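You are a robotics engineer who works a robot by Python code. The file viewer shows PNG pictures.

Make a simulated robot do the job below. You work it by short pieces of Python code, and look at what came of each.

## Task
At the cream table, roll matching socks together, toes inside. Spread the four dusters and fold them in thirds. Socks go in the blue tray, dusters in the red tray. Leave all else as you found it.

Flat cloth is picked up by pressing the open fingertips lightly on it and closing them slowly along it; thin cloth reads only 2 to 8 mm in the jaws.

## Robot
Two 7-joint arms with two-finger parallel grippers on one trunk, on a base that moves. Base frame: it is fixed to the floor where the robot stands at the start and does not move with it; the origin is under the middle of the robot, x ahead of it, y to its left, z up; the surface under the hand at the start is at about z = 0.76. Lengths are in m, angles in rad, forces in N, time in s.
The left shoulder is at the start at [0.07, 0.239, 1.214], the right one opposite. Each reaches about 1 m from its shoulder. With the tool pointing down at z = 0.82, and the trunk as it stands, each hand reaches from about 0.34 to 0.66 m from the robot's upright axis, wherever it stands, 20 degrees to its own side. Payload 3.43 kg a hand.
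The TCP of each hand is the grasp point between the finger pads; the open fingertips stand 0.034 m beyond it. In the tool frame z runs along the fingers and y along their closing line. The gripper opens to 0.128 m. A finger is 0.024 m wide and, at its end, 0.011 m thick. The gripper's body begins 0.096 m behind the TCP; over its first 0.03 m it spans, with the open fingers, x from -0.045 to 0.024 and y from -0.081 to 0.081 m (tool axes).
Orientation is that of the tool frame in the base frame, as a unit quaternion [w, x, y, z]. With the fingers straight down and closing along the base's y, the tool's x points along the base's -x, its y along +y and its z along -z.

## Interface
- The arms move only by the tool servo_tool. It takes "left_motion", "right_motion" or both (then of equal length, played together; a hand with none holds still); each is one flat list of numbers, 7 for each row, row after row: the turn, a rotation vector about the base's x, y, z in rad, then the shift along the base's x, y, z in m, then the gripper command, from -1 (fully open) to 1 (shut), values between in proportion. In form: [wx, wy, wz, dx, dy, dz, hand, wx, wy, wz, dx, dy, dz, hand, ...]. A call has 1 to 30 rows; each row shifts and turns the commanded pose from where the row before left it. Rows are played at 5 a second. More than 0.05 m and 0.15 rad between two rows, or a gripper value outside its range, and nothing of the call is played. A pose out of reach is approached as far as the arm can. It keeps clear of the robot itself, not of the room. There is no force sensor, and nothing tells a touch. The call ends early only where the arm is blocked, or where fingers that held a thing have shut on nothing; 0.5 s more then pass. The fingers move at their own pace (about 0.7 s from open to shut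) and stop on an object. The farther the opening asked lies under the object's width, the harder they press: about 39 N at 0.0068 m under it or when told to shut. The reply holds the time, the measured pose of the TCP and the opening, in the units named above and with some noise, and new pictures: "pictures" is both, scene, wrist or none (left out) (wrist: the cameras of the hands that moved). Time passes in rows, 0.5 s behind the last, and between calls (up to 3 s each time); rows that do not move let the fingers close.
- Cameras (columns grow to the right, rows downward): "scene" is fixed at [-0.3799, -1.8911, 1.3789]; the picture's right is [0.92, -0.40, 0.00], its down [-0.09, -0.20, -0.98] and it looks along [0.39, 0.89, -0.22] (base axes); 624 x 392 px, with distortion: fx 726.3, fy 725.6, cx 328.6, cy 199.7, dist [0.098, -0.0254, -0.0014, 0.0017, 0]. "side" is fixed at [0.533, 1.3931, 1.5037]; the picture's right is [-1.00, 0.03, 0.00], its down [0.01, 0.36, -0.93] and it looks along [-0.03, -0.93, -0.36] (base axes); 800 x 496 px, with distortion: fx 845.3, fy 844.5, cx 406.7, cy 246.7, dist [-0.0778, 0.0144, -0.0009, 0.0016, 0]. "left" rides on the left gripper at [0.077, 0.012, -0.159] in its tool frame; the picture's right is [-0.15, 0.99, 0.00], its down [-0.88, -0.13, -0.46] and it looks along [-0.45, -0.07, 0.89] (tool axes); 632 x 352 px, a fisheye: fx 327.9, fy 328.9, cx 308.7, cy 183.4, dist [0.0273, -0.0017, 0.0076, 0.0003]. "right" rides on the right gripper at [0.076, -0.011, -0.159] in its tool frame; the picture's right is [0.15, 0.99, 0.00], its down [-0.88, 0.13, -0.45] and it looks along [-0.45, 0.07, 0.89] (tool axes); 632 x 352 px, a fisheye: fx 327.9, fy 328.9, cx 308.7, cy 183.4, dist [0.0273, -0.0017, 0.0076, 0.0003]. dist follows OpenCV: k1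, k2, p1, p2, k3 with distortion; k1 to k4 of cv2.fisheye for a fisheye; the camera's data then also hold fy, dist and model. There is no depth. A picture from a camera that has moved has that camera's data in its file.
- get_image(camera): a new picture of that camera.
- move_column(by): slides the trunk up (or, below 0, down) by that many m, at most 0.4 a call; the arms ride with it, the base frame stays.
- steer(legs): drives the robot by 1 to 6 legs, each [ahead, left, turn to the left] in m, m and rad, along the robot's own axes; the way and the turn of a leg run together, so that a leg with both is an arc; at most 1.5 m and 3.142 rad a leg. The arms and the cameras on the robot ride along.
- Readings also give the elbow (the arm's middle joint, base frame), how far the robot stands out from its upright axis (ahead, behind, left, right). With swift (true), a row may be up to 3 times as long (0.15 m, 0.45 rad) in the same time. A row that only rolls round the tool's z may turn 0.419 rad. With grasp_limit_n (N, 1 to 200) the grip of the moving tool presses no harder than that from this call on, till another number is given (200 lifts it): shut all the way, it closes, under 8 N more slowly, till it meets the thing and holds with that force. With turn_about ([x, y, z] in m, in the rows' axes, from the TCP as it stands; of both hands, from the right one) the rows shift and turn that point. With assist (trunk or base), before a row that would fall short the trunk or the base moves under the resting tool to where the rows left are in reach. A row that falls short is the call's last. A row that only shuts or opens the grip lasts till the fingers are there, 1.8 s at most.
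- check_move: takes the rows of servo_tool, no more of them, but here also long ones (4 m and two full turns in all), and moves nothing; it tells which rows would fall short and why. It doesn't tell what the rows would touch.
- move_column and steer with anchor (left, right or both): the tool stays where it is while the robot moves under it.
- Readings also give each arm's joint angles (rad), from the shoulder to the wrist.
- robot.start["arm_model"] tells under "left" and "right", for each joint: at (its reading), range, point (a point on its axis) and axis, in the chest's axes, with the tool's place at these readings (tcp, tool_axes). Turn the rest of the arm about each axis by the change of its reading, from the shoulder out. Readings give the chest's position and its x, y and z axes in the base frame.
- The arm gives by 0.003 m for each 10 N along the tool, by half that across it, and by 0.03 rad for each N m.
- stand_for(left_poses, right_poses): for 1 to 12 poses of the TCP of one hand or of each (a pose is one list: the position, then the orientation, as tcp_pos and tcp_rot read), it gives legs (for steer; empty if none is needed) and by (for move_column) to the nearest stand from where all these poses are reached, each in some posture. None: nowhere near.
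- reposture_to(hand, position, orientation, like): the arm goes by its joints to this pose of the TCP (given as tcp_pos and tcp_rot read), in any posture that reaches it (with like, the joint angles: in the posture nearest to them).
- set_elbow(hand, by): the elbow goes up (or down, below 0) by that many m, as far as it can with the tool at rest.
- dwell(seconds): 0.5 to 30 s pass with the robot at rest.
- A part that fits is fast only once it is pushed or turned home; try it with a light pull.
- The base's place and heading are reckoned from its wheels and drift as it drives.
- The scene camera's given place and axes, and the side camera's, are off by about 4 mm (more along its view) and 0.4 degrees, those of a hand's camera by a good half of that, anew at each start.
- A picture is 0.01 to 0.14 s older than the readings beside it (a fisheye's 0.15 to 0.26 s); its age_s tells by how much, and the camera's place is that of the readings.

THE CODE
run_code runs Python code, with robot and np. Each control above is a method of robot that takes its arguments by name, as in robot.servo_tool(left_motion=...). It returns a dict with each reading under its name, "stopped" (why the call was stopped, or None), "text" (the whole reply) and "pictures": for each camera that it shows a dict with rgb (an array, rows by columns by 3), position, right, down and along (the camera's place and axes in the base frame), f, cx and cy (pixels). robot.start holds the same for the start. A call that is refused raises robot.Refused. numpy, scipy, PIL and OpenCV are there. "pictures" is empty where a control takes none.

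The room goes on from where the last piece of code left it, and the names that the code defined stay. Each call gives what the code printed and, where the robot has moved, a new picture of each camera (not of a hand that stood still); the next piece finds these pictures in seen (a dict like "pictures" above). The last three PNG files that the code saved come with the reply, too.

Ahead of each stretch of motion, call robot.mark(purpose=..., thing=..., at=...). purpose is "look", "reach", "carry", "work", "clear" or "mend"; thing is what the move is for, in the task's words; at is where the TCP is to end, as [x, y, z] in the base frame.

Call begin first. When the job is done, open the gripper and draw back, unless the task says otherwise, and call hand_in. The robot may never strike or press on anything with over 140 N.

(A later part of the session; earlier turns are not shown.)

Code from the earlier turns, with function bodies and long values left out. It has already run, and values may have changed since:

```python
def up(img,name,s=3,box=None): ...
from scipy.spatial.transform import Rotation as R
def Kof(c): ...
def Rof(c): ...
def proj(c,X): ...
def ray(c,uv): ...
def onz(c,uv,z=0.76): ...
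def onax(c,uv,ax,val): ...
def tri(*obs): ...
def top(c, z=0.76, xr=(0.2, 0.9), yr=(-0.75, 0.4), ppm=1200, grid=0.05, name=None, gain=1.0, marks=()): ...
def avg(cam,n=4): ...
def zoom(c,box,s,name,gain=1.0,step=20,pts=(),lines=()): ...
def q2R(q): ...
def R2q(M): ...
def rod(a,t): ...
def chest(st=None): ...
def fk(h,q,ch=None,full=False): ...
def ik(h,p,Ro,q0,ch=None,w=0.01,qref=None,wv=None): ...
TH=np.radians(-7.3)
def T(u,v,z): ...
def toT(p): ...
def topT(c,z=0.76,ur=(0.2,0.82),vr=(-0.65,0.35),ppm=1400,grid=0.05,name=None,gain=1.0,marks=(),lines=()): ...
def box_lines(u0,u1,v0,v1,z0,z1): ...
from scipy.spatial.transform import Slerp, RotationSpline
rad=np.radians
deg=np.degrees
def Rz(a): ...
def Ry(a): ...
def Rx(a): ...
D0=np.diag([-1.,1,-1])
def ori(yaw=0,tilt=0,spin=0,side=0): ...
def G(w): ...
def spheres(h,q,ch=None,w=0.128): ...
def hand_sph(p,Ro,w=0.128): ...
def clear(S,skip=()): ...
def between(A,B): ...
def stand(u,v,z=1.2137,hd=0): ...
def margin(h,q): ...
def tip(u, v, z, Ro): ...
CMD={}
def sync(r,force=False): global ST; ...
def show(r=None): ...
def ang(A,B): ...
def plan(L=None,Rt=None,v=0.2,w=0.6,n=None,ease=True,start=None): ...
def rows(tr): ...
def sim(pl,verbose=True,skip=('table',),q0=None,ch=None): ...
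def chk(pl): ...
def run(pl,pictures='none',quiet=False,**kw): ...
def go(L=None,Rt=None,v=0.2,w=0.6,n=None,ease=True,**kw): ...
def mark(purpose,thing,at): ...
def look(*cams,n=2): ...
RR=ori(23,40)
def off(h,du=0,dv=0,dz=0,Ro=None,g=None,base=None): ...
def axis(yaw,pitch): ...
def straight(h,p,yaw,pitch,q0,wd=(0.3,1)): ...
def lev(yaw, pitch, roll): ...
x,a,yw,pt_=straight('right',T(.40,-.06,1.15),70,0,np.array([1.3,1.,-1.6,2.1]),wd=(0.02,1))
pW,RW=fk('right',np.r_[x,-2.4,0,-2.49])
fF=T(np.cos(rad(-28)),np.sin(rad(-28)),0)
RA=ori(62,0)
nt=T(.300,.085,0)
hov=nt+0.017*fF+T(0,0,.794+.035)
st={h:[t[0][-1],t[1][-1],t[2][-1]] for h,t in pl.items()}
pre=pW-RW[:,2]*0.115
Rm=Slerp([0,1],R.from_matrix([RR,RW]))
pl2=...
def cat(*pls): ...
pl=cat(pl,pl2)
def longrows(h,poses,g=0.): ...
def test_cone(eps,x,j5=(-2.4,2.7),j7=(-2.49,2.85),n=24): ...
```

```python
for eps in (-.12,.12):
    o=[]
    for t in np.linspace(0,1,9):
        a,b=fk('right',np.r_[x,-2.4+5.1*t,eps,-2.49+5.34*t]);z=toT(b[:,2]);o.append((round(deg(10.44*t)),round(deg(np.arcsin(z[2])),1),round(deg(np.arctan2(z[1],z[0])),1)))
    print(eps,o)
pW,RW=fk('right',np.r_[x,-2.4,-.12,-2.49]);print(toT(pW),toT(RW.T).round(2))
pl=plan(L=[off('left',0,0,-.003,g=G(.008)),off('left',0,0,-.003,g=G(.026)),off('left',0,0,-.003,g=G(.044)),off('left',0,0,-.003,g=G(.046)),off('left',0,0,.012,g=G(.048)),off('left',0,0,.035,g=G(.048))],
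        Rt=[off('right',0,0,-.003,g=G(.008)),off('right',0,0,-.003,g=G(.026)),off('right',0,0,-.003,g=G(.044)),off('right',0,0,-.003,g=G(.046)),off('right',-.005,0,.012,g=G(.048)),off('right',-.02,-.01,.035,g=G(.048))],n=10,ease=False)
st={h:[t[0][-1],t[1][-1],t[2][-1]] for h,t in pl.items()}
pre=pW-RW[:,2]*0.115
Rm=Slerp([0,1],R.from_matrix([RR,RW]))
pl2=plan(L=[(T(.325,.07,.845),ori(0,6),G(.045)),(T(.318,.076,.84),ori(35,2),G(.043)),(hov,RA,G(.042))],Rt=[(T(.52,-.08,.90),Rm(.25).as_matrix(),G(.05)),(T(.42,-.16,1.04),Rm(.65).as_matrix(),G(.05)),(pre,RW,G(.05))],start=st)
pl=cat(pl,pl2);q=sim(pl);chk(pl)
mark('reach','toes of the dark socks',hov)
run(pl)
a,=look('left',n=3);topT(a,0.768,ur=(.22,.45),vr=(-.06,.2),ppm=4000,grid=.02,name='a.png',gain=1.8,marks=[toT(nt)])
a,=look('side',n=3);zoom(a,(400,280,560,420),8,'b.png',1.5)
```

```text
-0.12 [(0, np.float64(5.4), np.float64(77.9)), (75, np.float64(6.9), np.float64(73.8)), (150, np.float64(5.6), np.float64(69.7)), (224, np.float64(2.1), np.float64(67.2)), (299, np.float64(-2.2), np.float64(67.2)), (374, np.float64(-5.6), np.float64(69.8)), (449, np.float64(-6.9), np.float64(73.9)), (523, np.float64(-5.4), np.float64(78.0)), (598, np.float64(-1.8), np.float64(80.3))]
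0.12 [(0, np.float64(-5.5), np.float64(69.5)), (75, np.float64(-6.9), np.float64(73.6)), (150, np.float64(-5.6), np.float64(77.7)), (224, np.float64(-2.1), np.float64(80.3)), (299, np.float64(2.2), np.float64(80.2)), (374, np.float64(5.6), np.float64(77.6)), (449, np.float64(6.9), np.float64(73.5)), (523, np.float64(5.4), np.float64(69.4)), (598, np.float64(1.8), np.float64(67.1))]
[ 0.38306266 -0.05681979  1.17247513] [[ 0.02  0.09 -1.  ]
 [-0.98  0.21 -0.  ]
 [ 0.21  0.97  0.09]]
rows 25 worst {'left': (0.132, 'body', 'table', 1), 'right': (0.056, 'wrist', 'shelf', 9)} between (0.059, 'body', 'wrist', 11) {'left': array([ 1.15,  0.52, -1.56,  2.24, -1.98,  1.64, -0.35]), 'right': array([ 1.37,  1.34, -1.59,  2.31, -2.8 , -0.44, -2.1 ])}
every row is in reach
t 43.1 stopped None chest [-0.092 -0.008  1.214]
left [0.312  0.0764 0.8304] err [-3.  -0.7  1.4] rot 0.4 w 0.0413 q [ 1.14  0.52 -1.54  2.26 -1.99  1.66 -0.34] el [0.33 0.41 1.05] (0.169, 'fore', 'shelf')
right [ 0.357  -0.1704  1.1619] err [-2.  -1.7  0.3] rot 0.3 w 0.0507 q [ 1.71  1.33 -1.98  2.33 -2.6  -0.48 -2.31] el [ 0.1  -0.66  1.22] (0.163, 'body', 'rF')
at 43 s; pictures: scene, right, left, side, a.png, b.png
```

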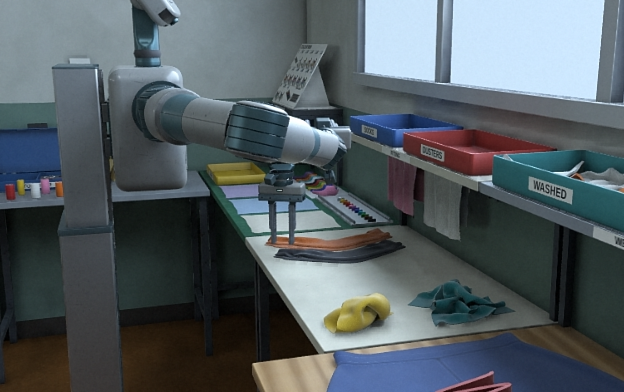

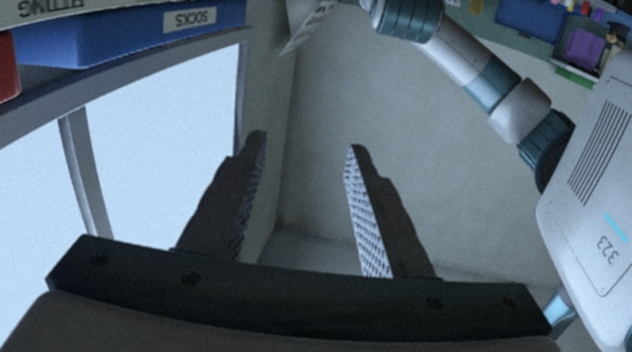

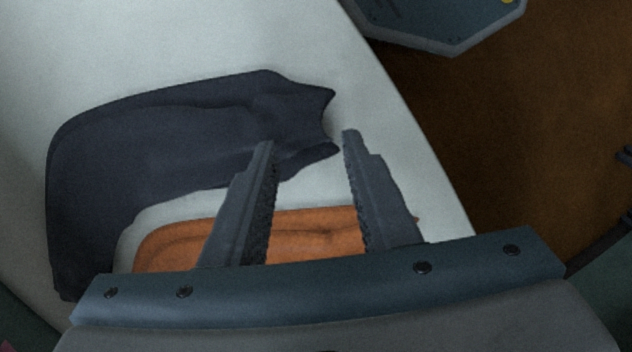

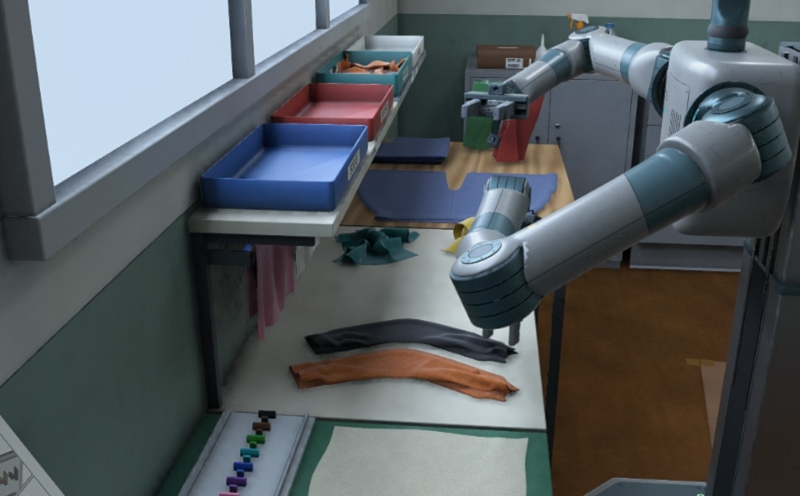

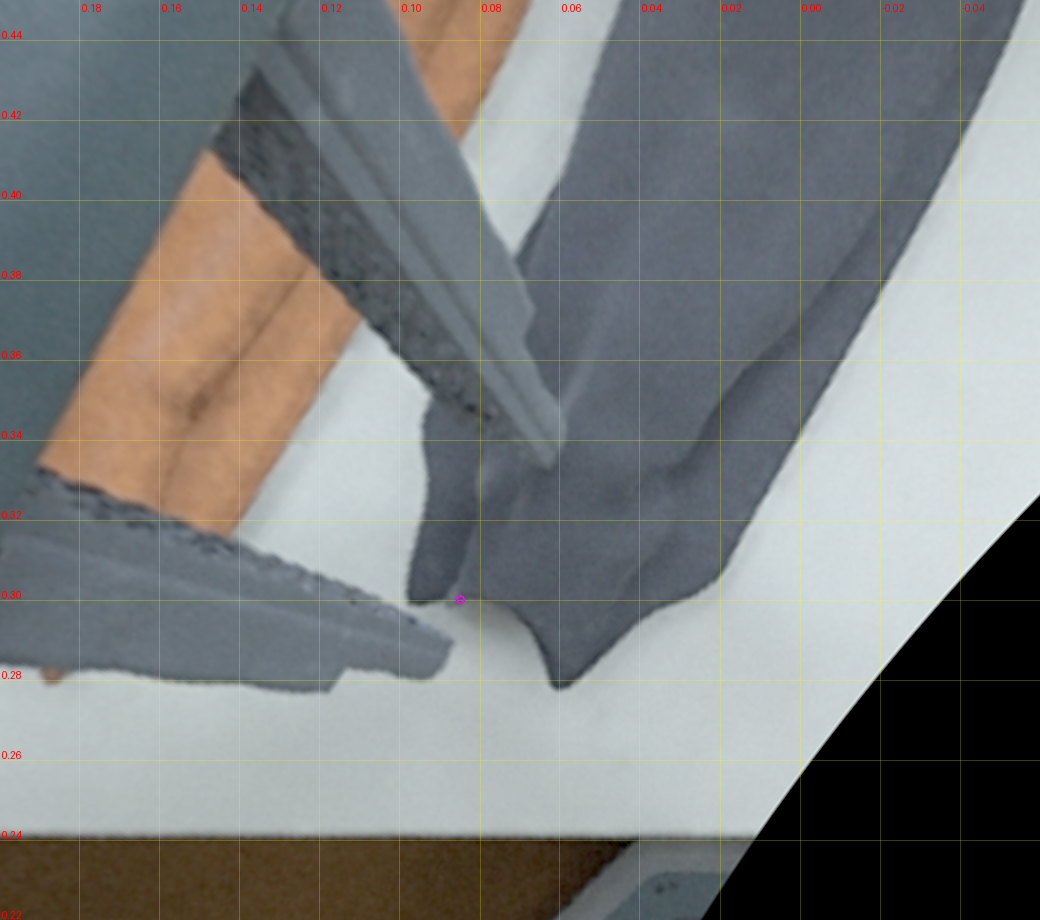

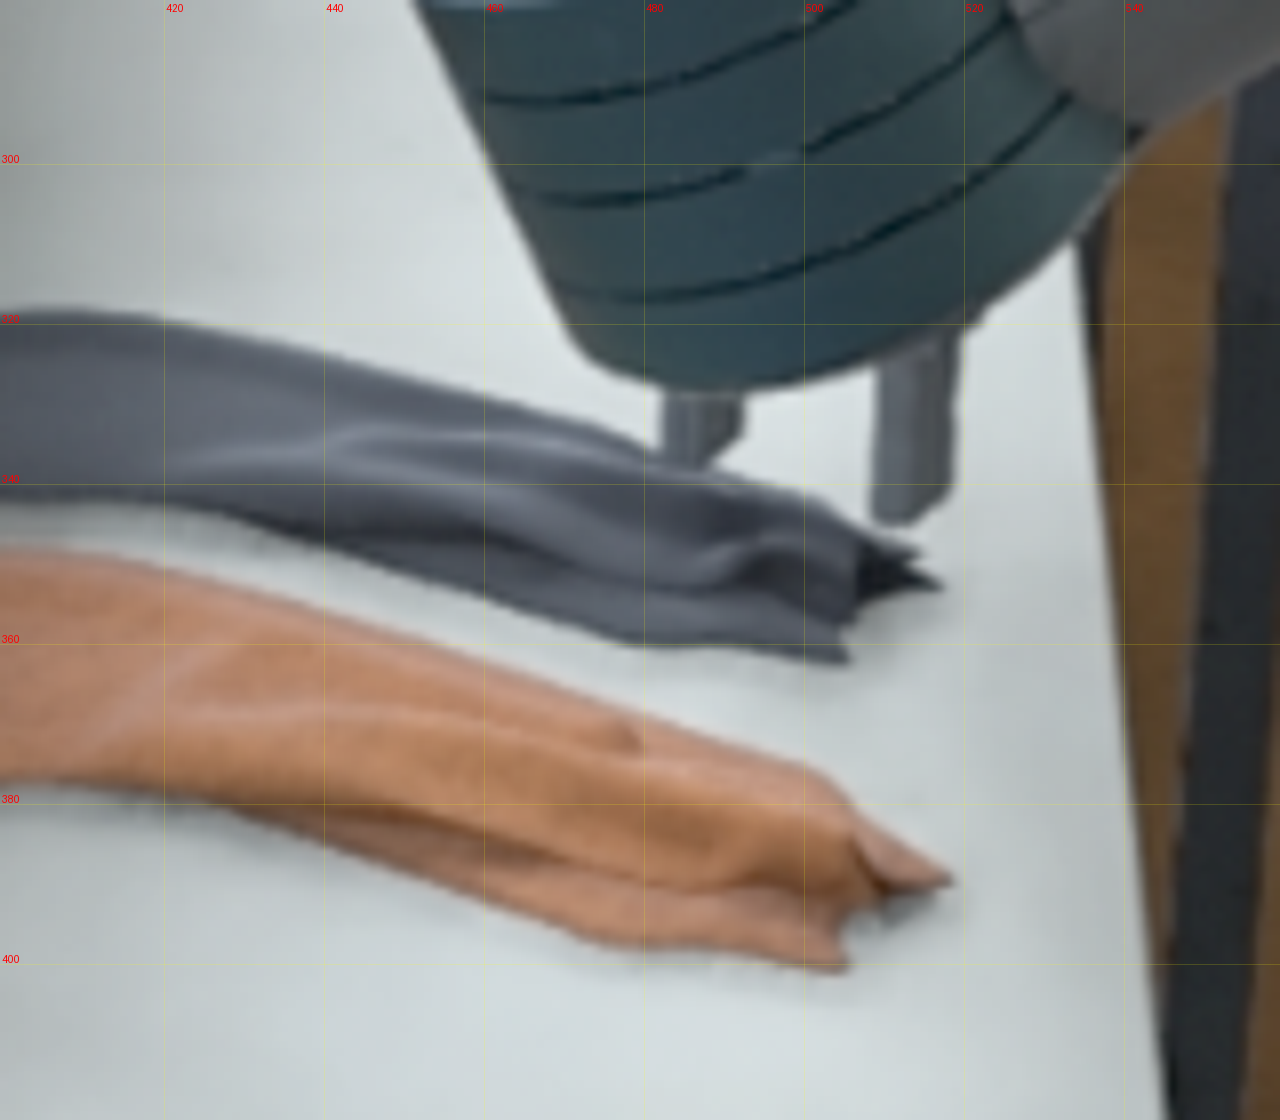

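```python
nt=T(.3005,.0745,0)
RA1=ori(62,0,side=-2.5)
c0=nt+0.018*fF
def tipP(p,z,Ro): a=toT(p);return tip(a[0],a[1],z,Ro)
go(L=[(tipP(c0,.782,RA1),RA1,G(.042)),(tipP(c0,.7615,RA1),RA1,G(.042))],v=0.06)
a,=look('left');zoom(a,(180,40,440,220),5,'a.png',1.8,step=0)
go(L=[(tipP(c0+0.018*fF,.7612,RA1),RA1,1.0)],n=9,ease=False)
a,=look('left');zoom(a,(180,40,440,220),5,'b.png',1.8,step=0)
a,=look('scene');zoom(a,(250,200,350,280),12,'c.png',1.8,step=0)
```

```text
t 44.5 stopped None chest [-0.093 -0.009  1.214]
left [0.3121 0.0662 0.7986] err [-3.  -0.5  3.1] rot 0.4 w 0.0413 q [ 1.08  0.51 -1.59  2.23 -2.11  1.62 -0.34] el [0.32 0.41 1.03] (0.172, 'elbow', 'green')
right [ 0.3567 -0.1706  1.1621] err [-2.4 -1.8  0.5] rot 0.2 w 0.0507 q [ 1.71  1.33 -1.98  2.33 -2.6  -0.48 -2.31] el [ 0.1  -0.66  1.22] (0.164, 'body', 'rF')
t 46.6 stopped None chest [-0.093 -0.009  1.214]
left [0.3267 0.0578 0.799 ] err [-4.3 -0.5  3.8] rot 0.2 w 0.0044 q [ 1.09  0.49 -1.57  2.18 -2.09  1.61 -0.37] el [0.33 0.4  1.03] (0.173, 'fore', 'shelf')
right [ 0.3568 -0.1706  1.1622] err [-2.3 -1.8  0.6] rot 0.3 w 0.0507 q [ 1.71  1.33 -1.98  2.33 -2.6  -0.48 -2.31] el [ 0.1  -0.66  1.22] (0.164, 'body', 'rF')
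at 48 s; pictures: scene, left, side, a.png, b.png, c.png
```

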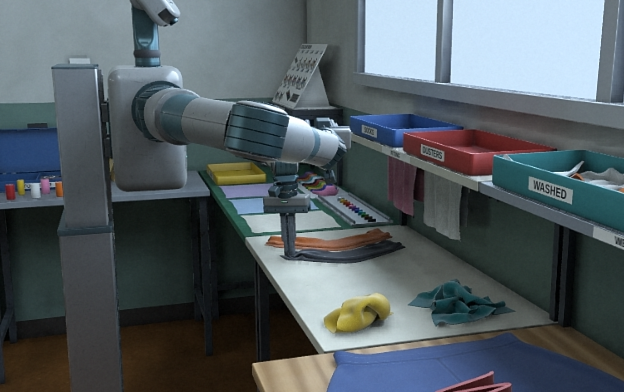

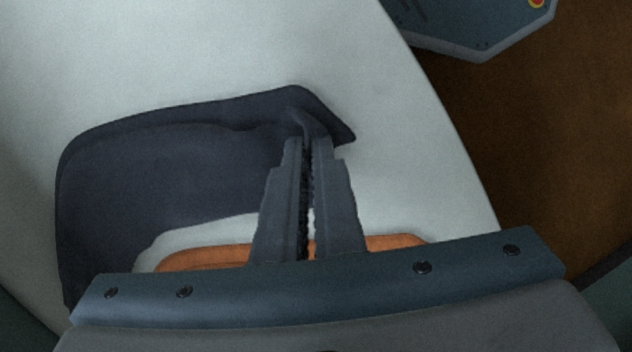

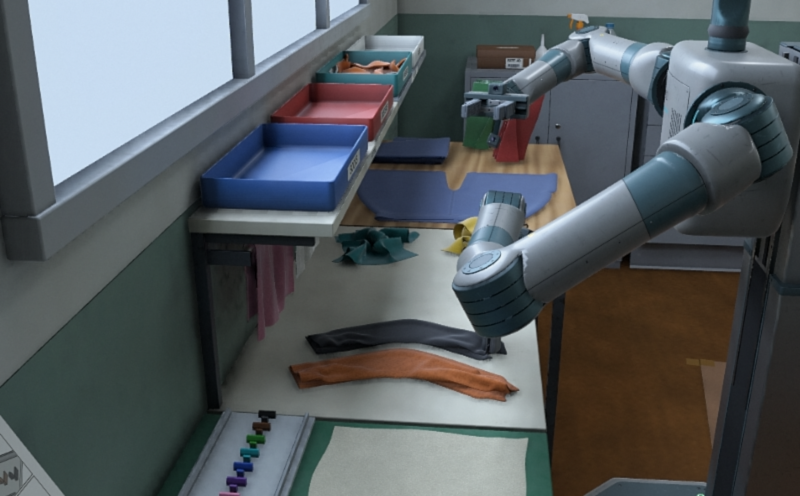

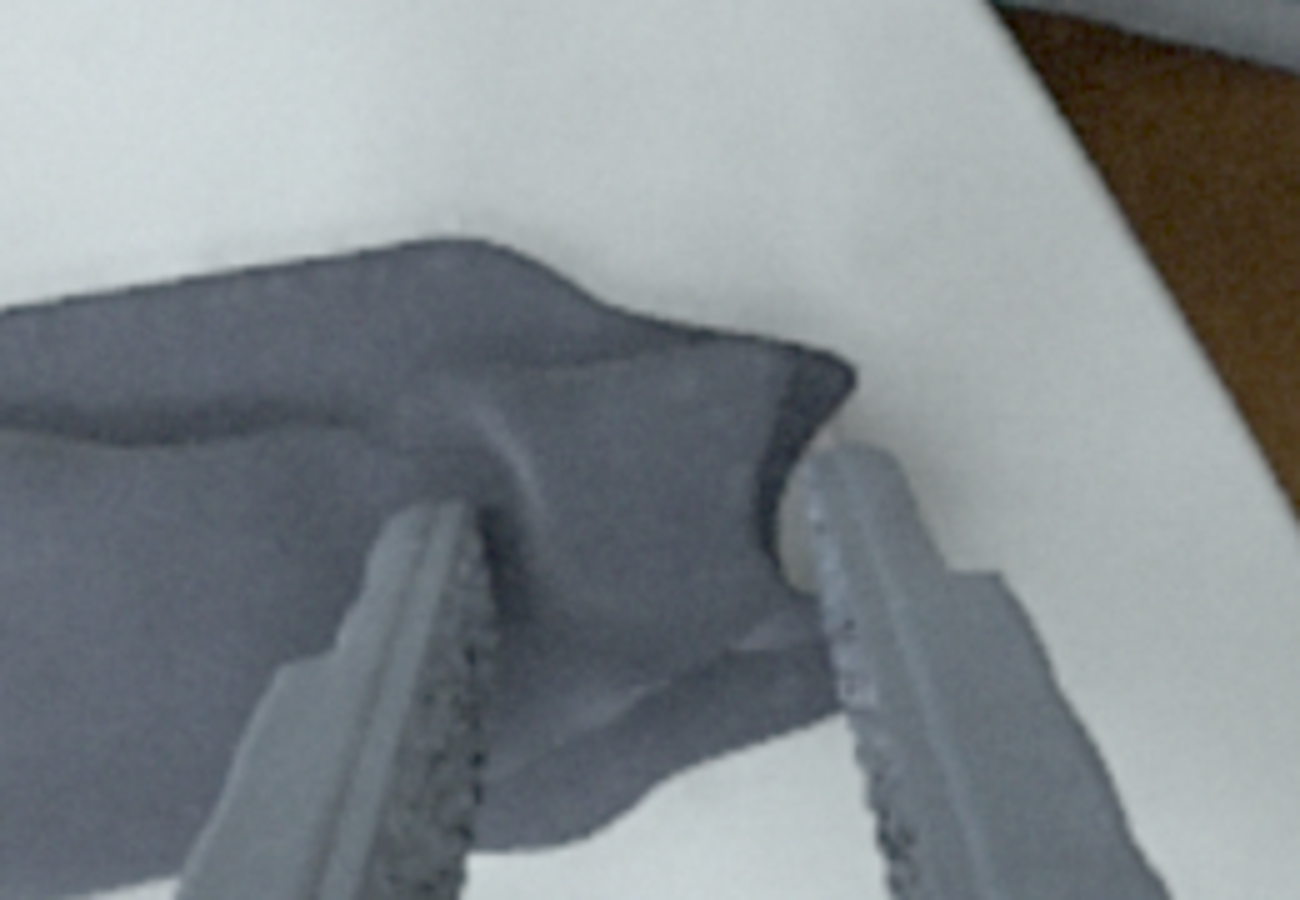

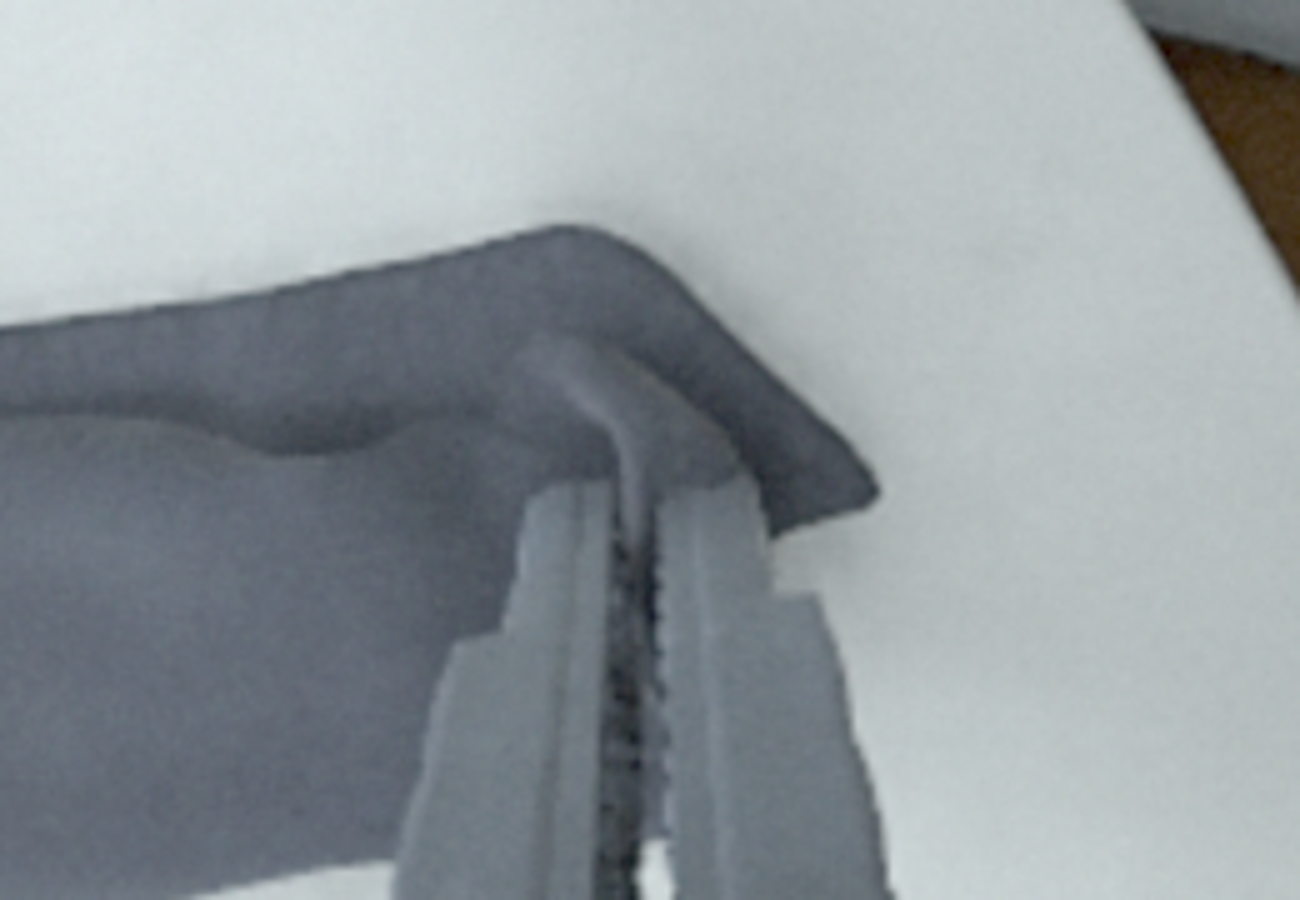

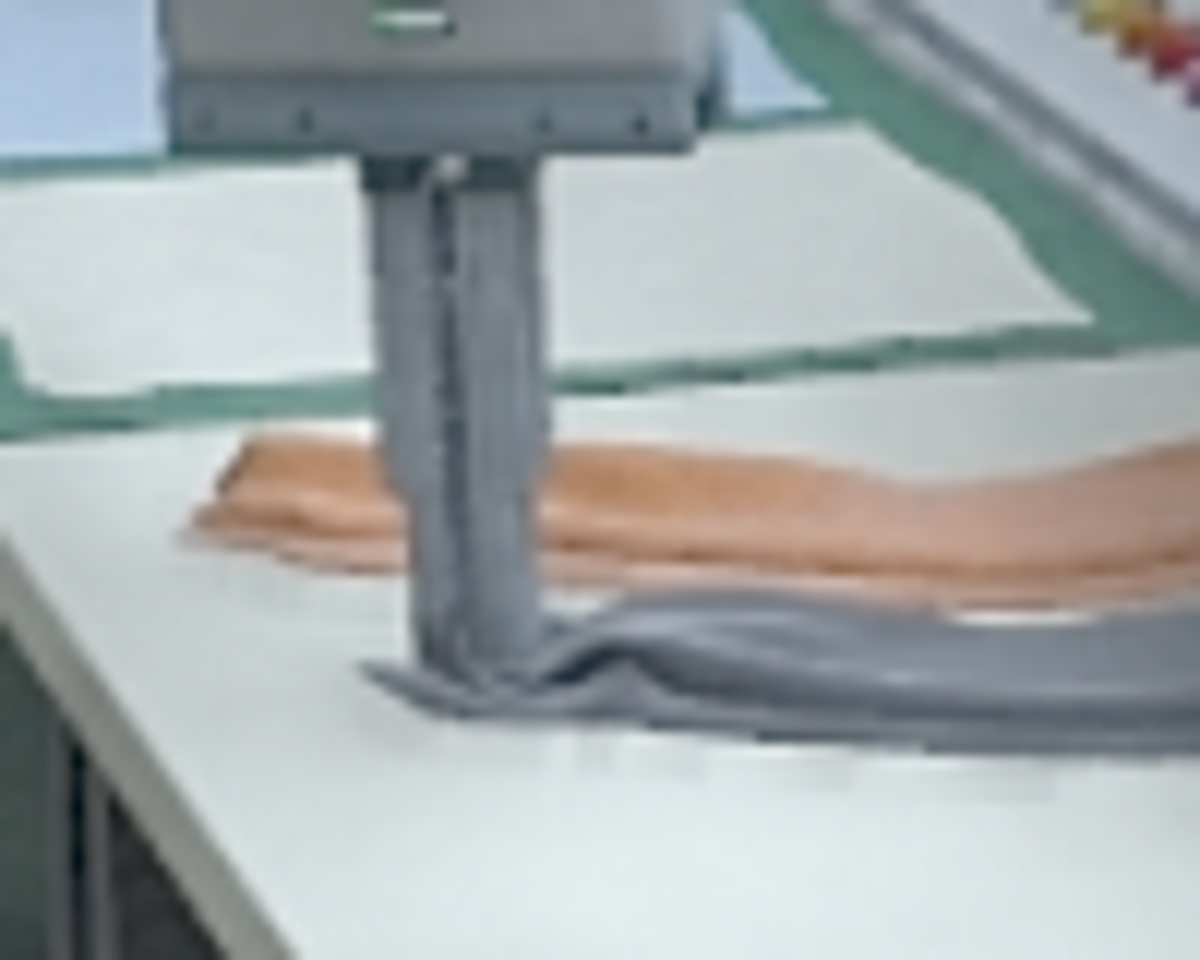

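```python
mark('carry','dark socks',pW+T(0,0.01,.05))
go(L=[(T(.338,.052,.84),ori(63,0),1.),(T(.365,.02,.93),ori(67,0),1.)],v=0.12)
a,=look('scene');zoom(a,(250,150,420,290),8,'c.png',1.8,step=0)
```

```text
t 49.8 stopped None chest [-0.092 -0.009  1.214]
left [0.3621 0.019  0.9315] err [-2.9 -1.   1.5] rot 0.4 w 0.0044 q [ 1.36  0.38 -1.46  2.12 -1.72  1.7  -0.24] el [0.38 0.35 1.13] (0.119, 'elbow', 'shelf')
right [ 0.3571 -0.1704  1.1621] err [-1.9 -1.6  0.5] rot 0.3 w 0.0507 q [ 1.71  1.33 -1.98  2.33 -2.6  -0.48 -2.31] el [ 0.1  -0.66  1.22] (0.163, 'body', 'rF')
at 50 s; pictures: scene, left, side, c.png
```

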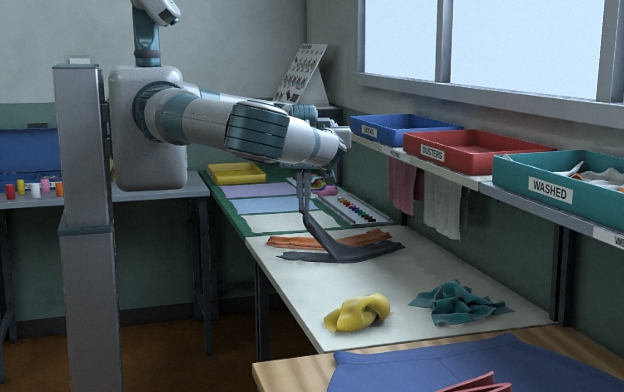

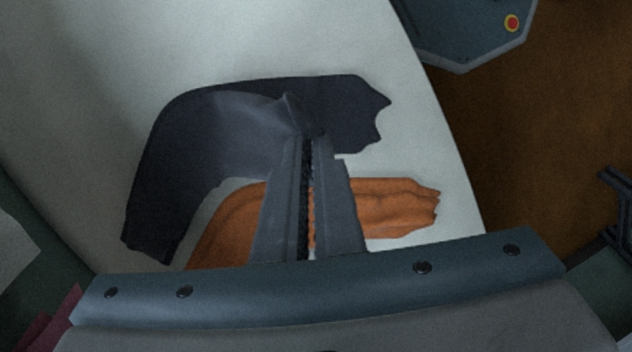

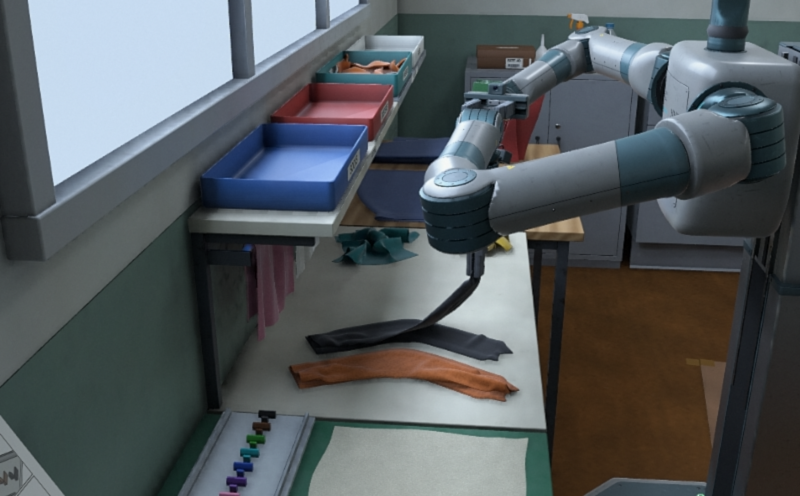

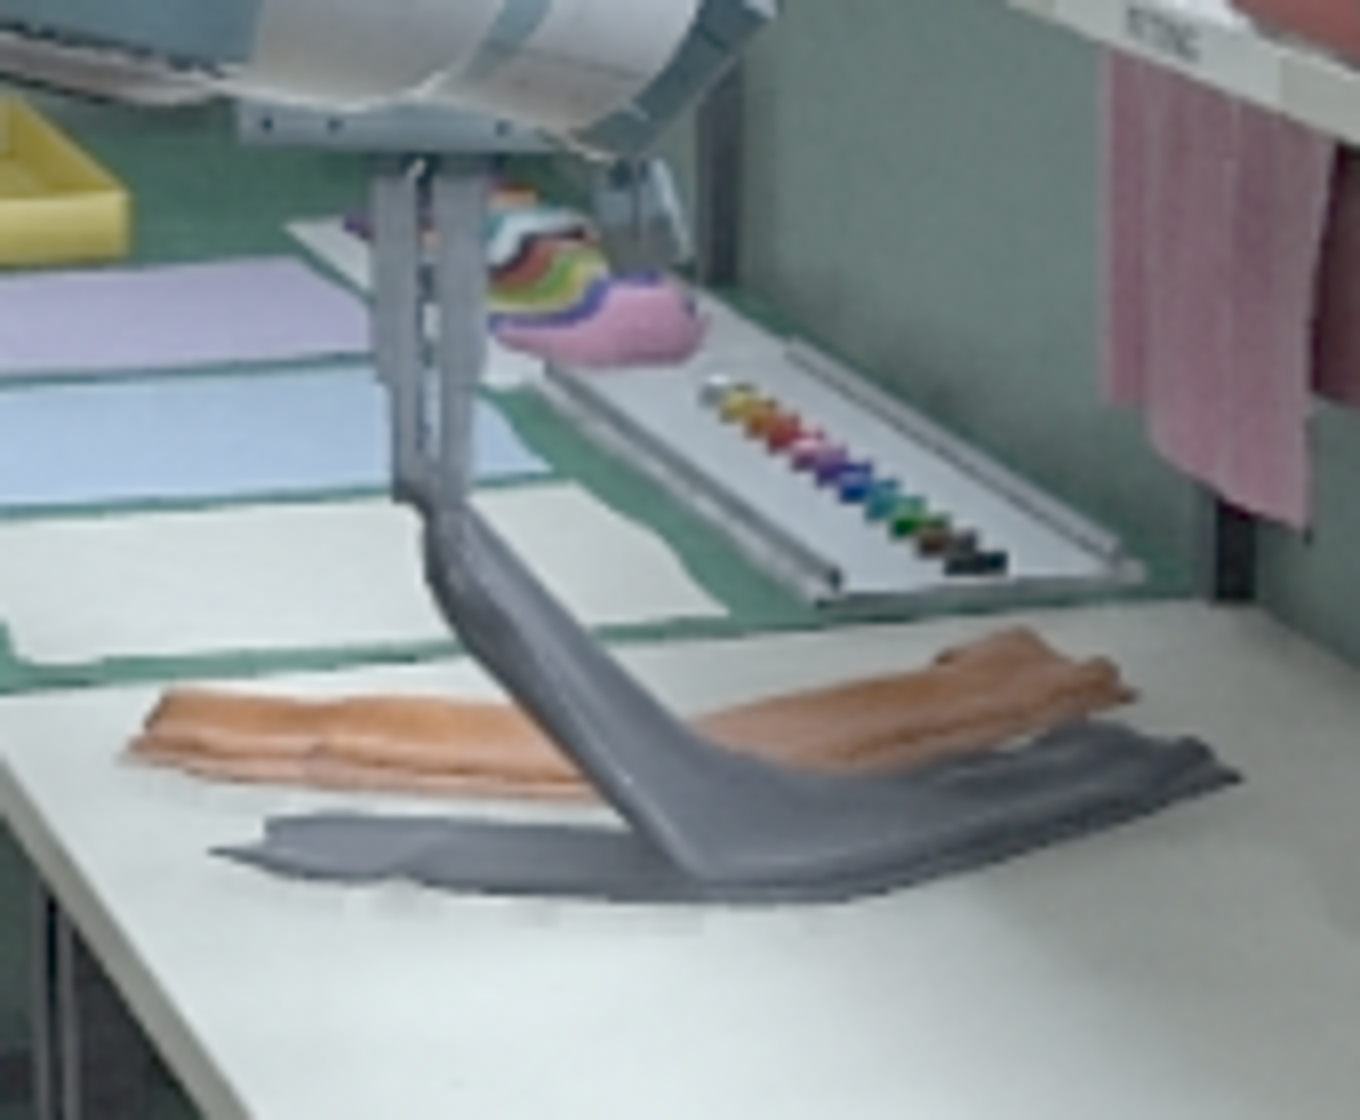

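```python
a,=look('left',n=3);topT(a,0.765,ur=(.22,.45),vr=(-.06,.2),ppm=4000,grid=.02,name='b.png',gain=1.8,marks=[toT(nt)])
mark('mend','dark socks',tipP(c0+0.018*fF,.766,RA))
go(L=[(T(.334,.055,.845),ori(63,0),1.),(tipP(c0+0.016*fF,.768,RA),RA,1.)],v=0.11,quiet=True)
go(L=[(tipP(c0+0.014*fF,.766,RA),RA,G(.01)),(tipP(c0-0.002*fF,.766,RA),RA,G(.042)),(tipP(c0+0.002*fF,.775,RA),RA,G(.042)),(tipP(c0+0.02*fF,.79,RA),RA,G(.042))],n=8,ease=False)
a,=look('left',n=3);topT(a,0.768,ur=(.22,.45),vr=(-.06,.2),ppm=4000,grid=.02,name='a.png',gain=1.8,marks=[toT(nt)])
a,=look('scene',n=3);zoom(a,(250,200,350,280),12,'c.png',1.8,step=0)
```

```text
t 53.9 stopped None chest [-0.092 -0.009  1.214]
left [0.3307 0.0563 0.825 ] err [-3.3 -0.4  1. ] rot 0.4 w 0.0424 q [ 1.19  0.47 -1.6   2.17 -1.96  1.6  -0.35] el [0.34 0.39 1.07] (0.151, 'fore', 'shelf')
right [ 0.3573 -0.1707  1.162 ] err [-1.8 -1.9  0.4] rot 0.3 w 0.0507 q [ 1.71  1.33 -1.98  2.33 -2.6  -0.48 -2.31] el [ 0.1  -0.66  1.22] (0.163, 'body', 'rF')
at 54 s; pictures: scene, left, side, b.png, a.png, c.png
```

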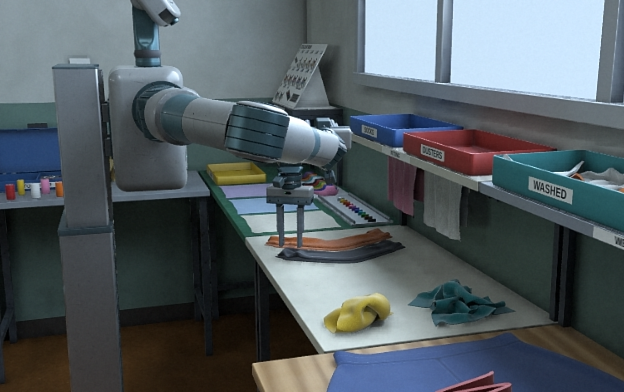

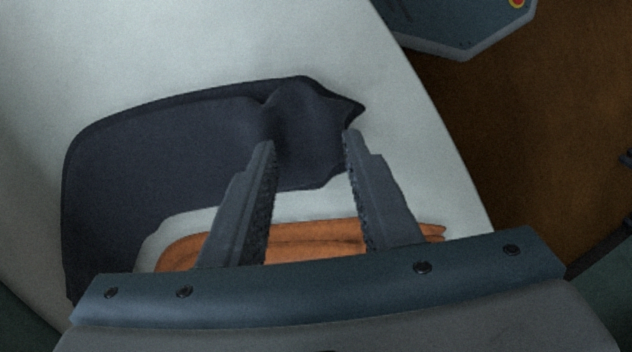

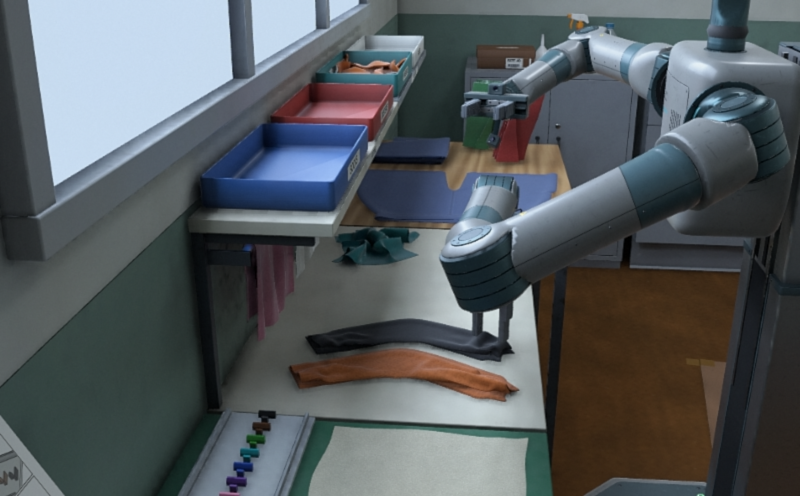

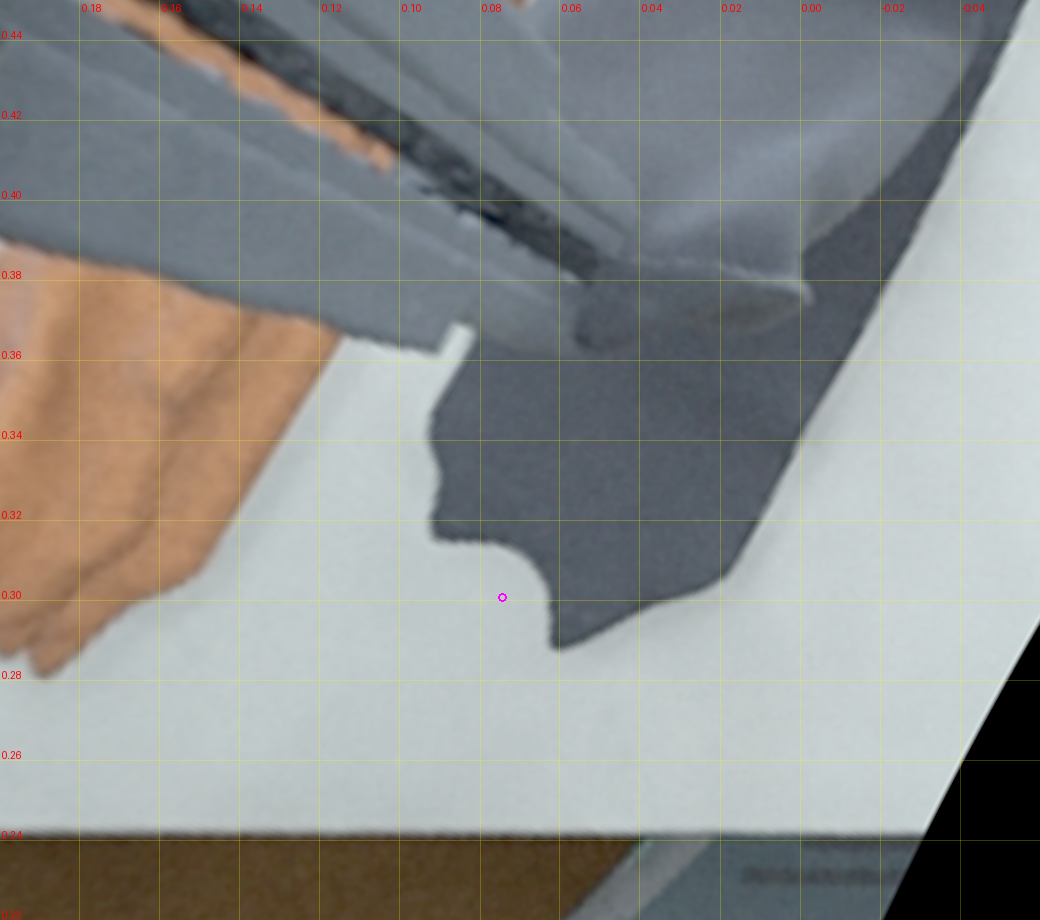

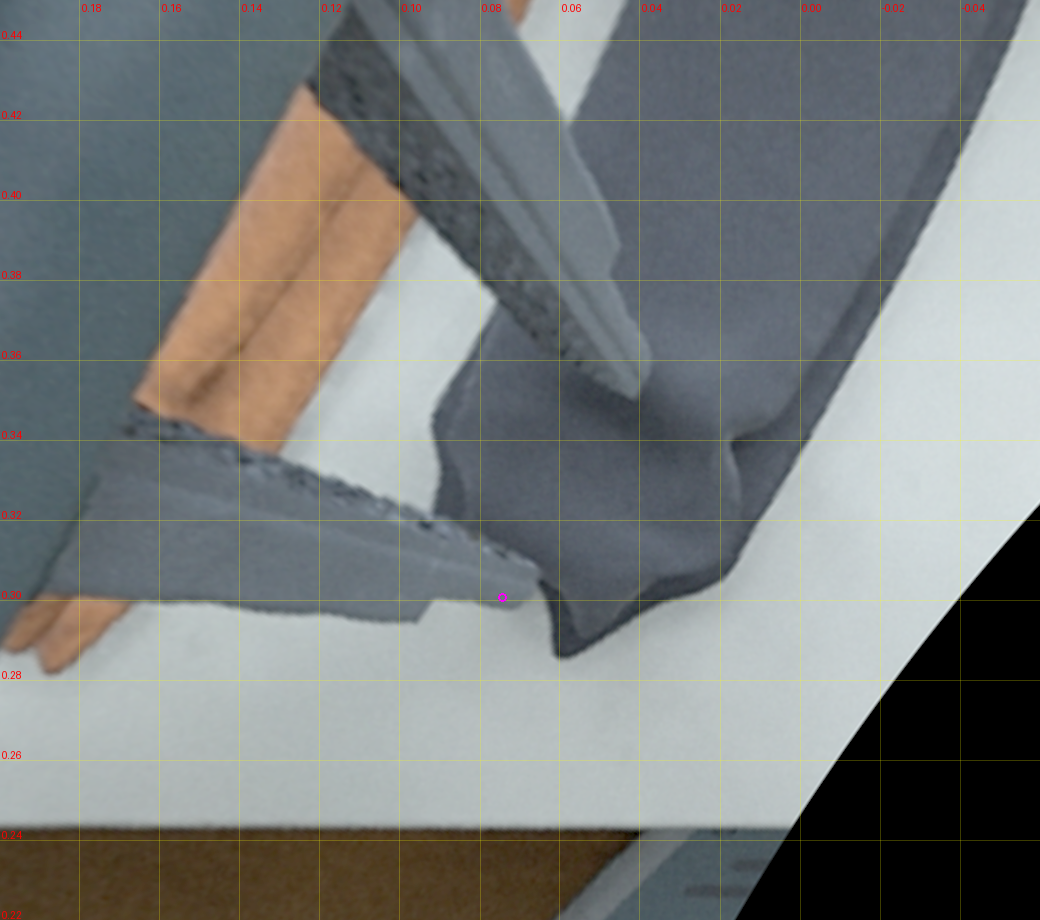

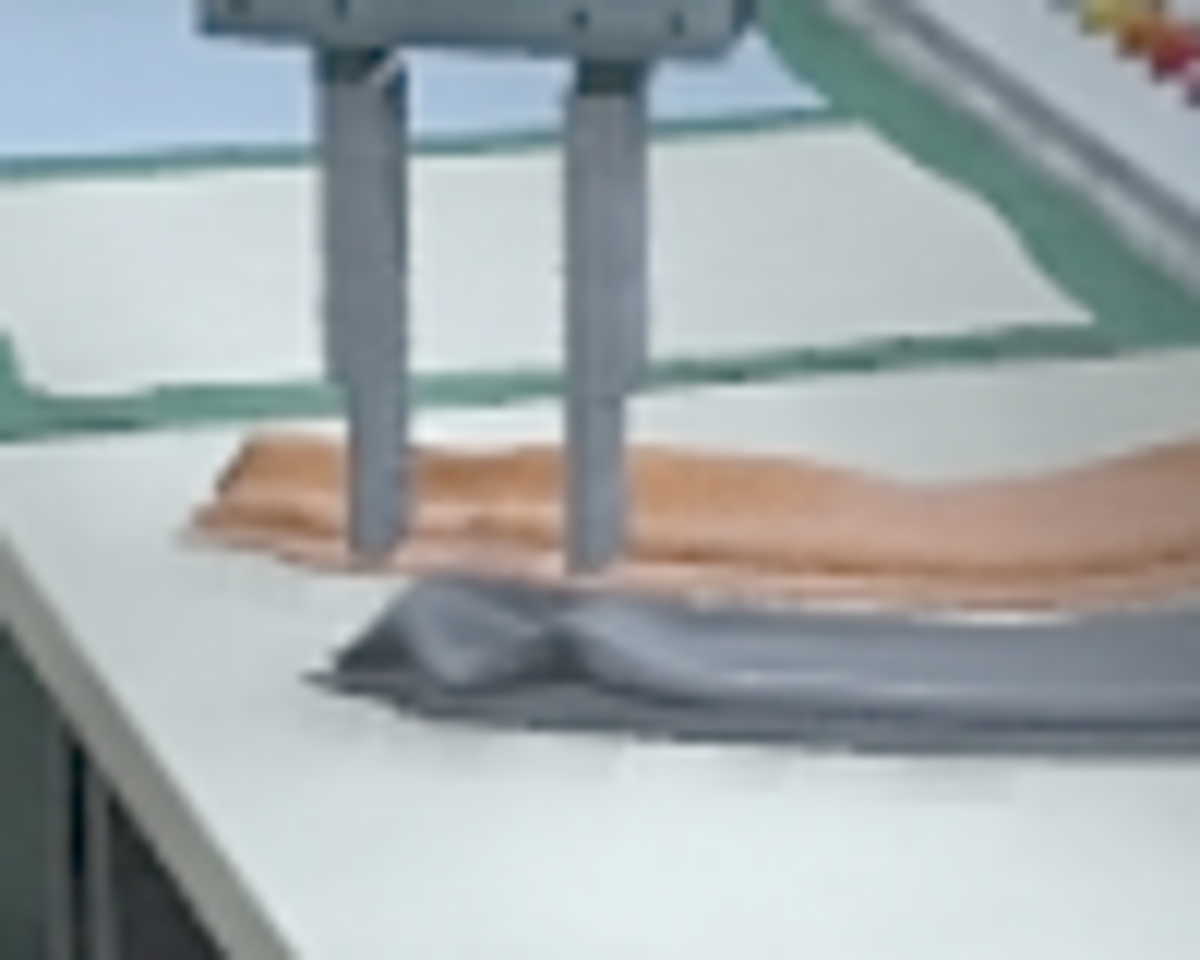

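```python
nt=T(.314,.0685,0);c1=nt+0.044*fF
go(L=[(tipP(c1,.785,RA),RA,G(.048)),(tipP(c1,.7605,RA),RA,G(.048))],v=0.06)
a,=look('left');topT(a,0.765,ur=(.26,.42),vr=(-.04,.14),ppm=6000,grid=.01,name='a.png',gain=1.8)
go(L=[(tipP(c1+0.011*fF,.7605,RA),RA,G(.026))],n=6,ease=False)
a,=look('left');topT(a,0.765,ur=(.26,.42),vr=(-.04,.14),ppm=6000,grid=.01,name='b.png',gain=1.8)
a,=look('scene',n=3);zoom(a,(250,200,350,280),12,'c.png',1.8,step=0)
```

```text
t 55.2 stopped None chest [-0.093 -0.009  1.214]
left [0.3501 0.0471 0.7992] err [-2.8 -0.8  4.7] rot 0.4 w 0.0473 q [ 1.16  0.45 -1.61  2.08 -2.    1.56 -0.41] el [0.34 0.38 1.05] (0.147, 'fore', 'shelf')
right [ 0.3565 -0.1706  1.1624] err [-2.6 -1.8  0.8] rot 0.3 w 0.0507 q [ 1.71  1.33 -1.98  2.33 -2.6  -0.48 -2.31] el [ 0.1  -0.66  1.22] (0.164, 'body', 'rF')
t 56.8 stopped None chest [-0.093 -0.009  1.214]
left [0.3592 0.0421 0.7992] err [-3.4 -0.6  4.7] rot 0.5 w 0.0255 q [ 1.17  0.44 -1.61  2.04 -1.99  1.56 -0.44] el [0.35 0.38 1.06] (0.143, 'fore', 'shelf')
right [ 0.3567 -0.1705  1.1623] err [-2.4 -1.7  0.7] rot 0.3 w 0.0507 q [ 1.71  1.33 -1.98  2.33 -2.6  -0.48 -2.31] el [ 0.1  -0.66  1.22] (0.164, 'body', 'rF')
at 57 s; pictures: scene, left, side, a.png, b.png, c.png
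```

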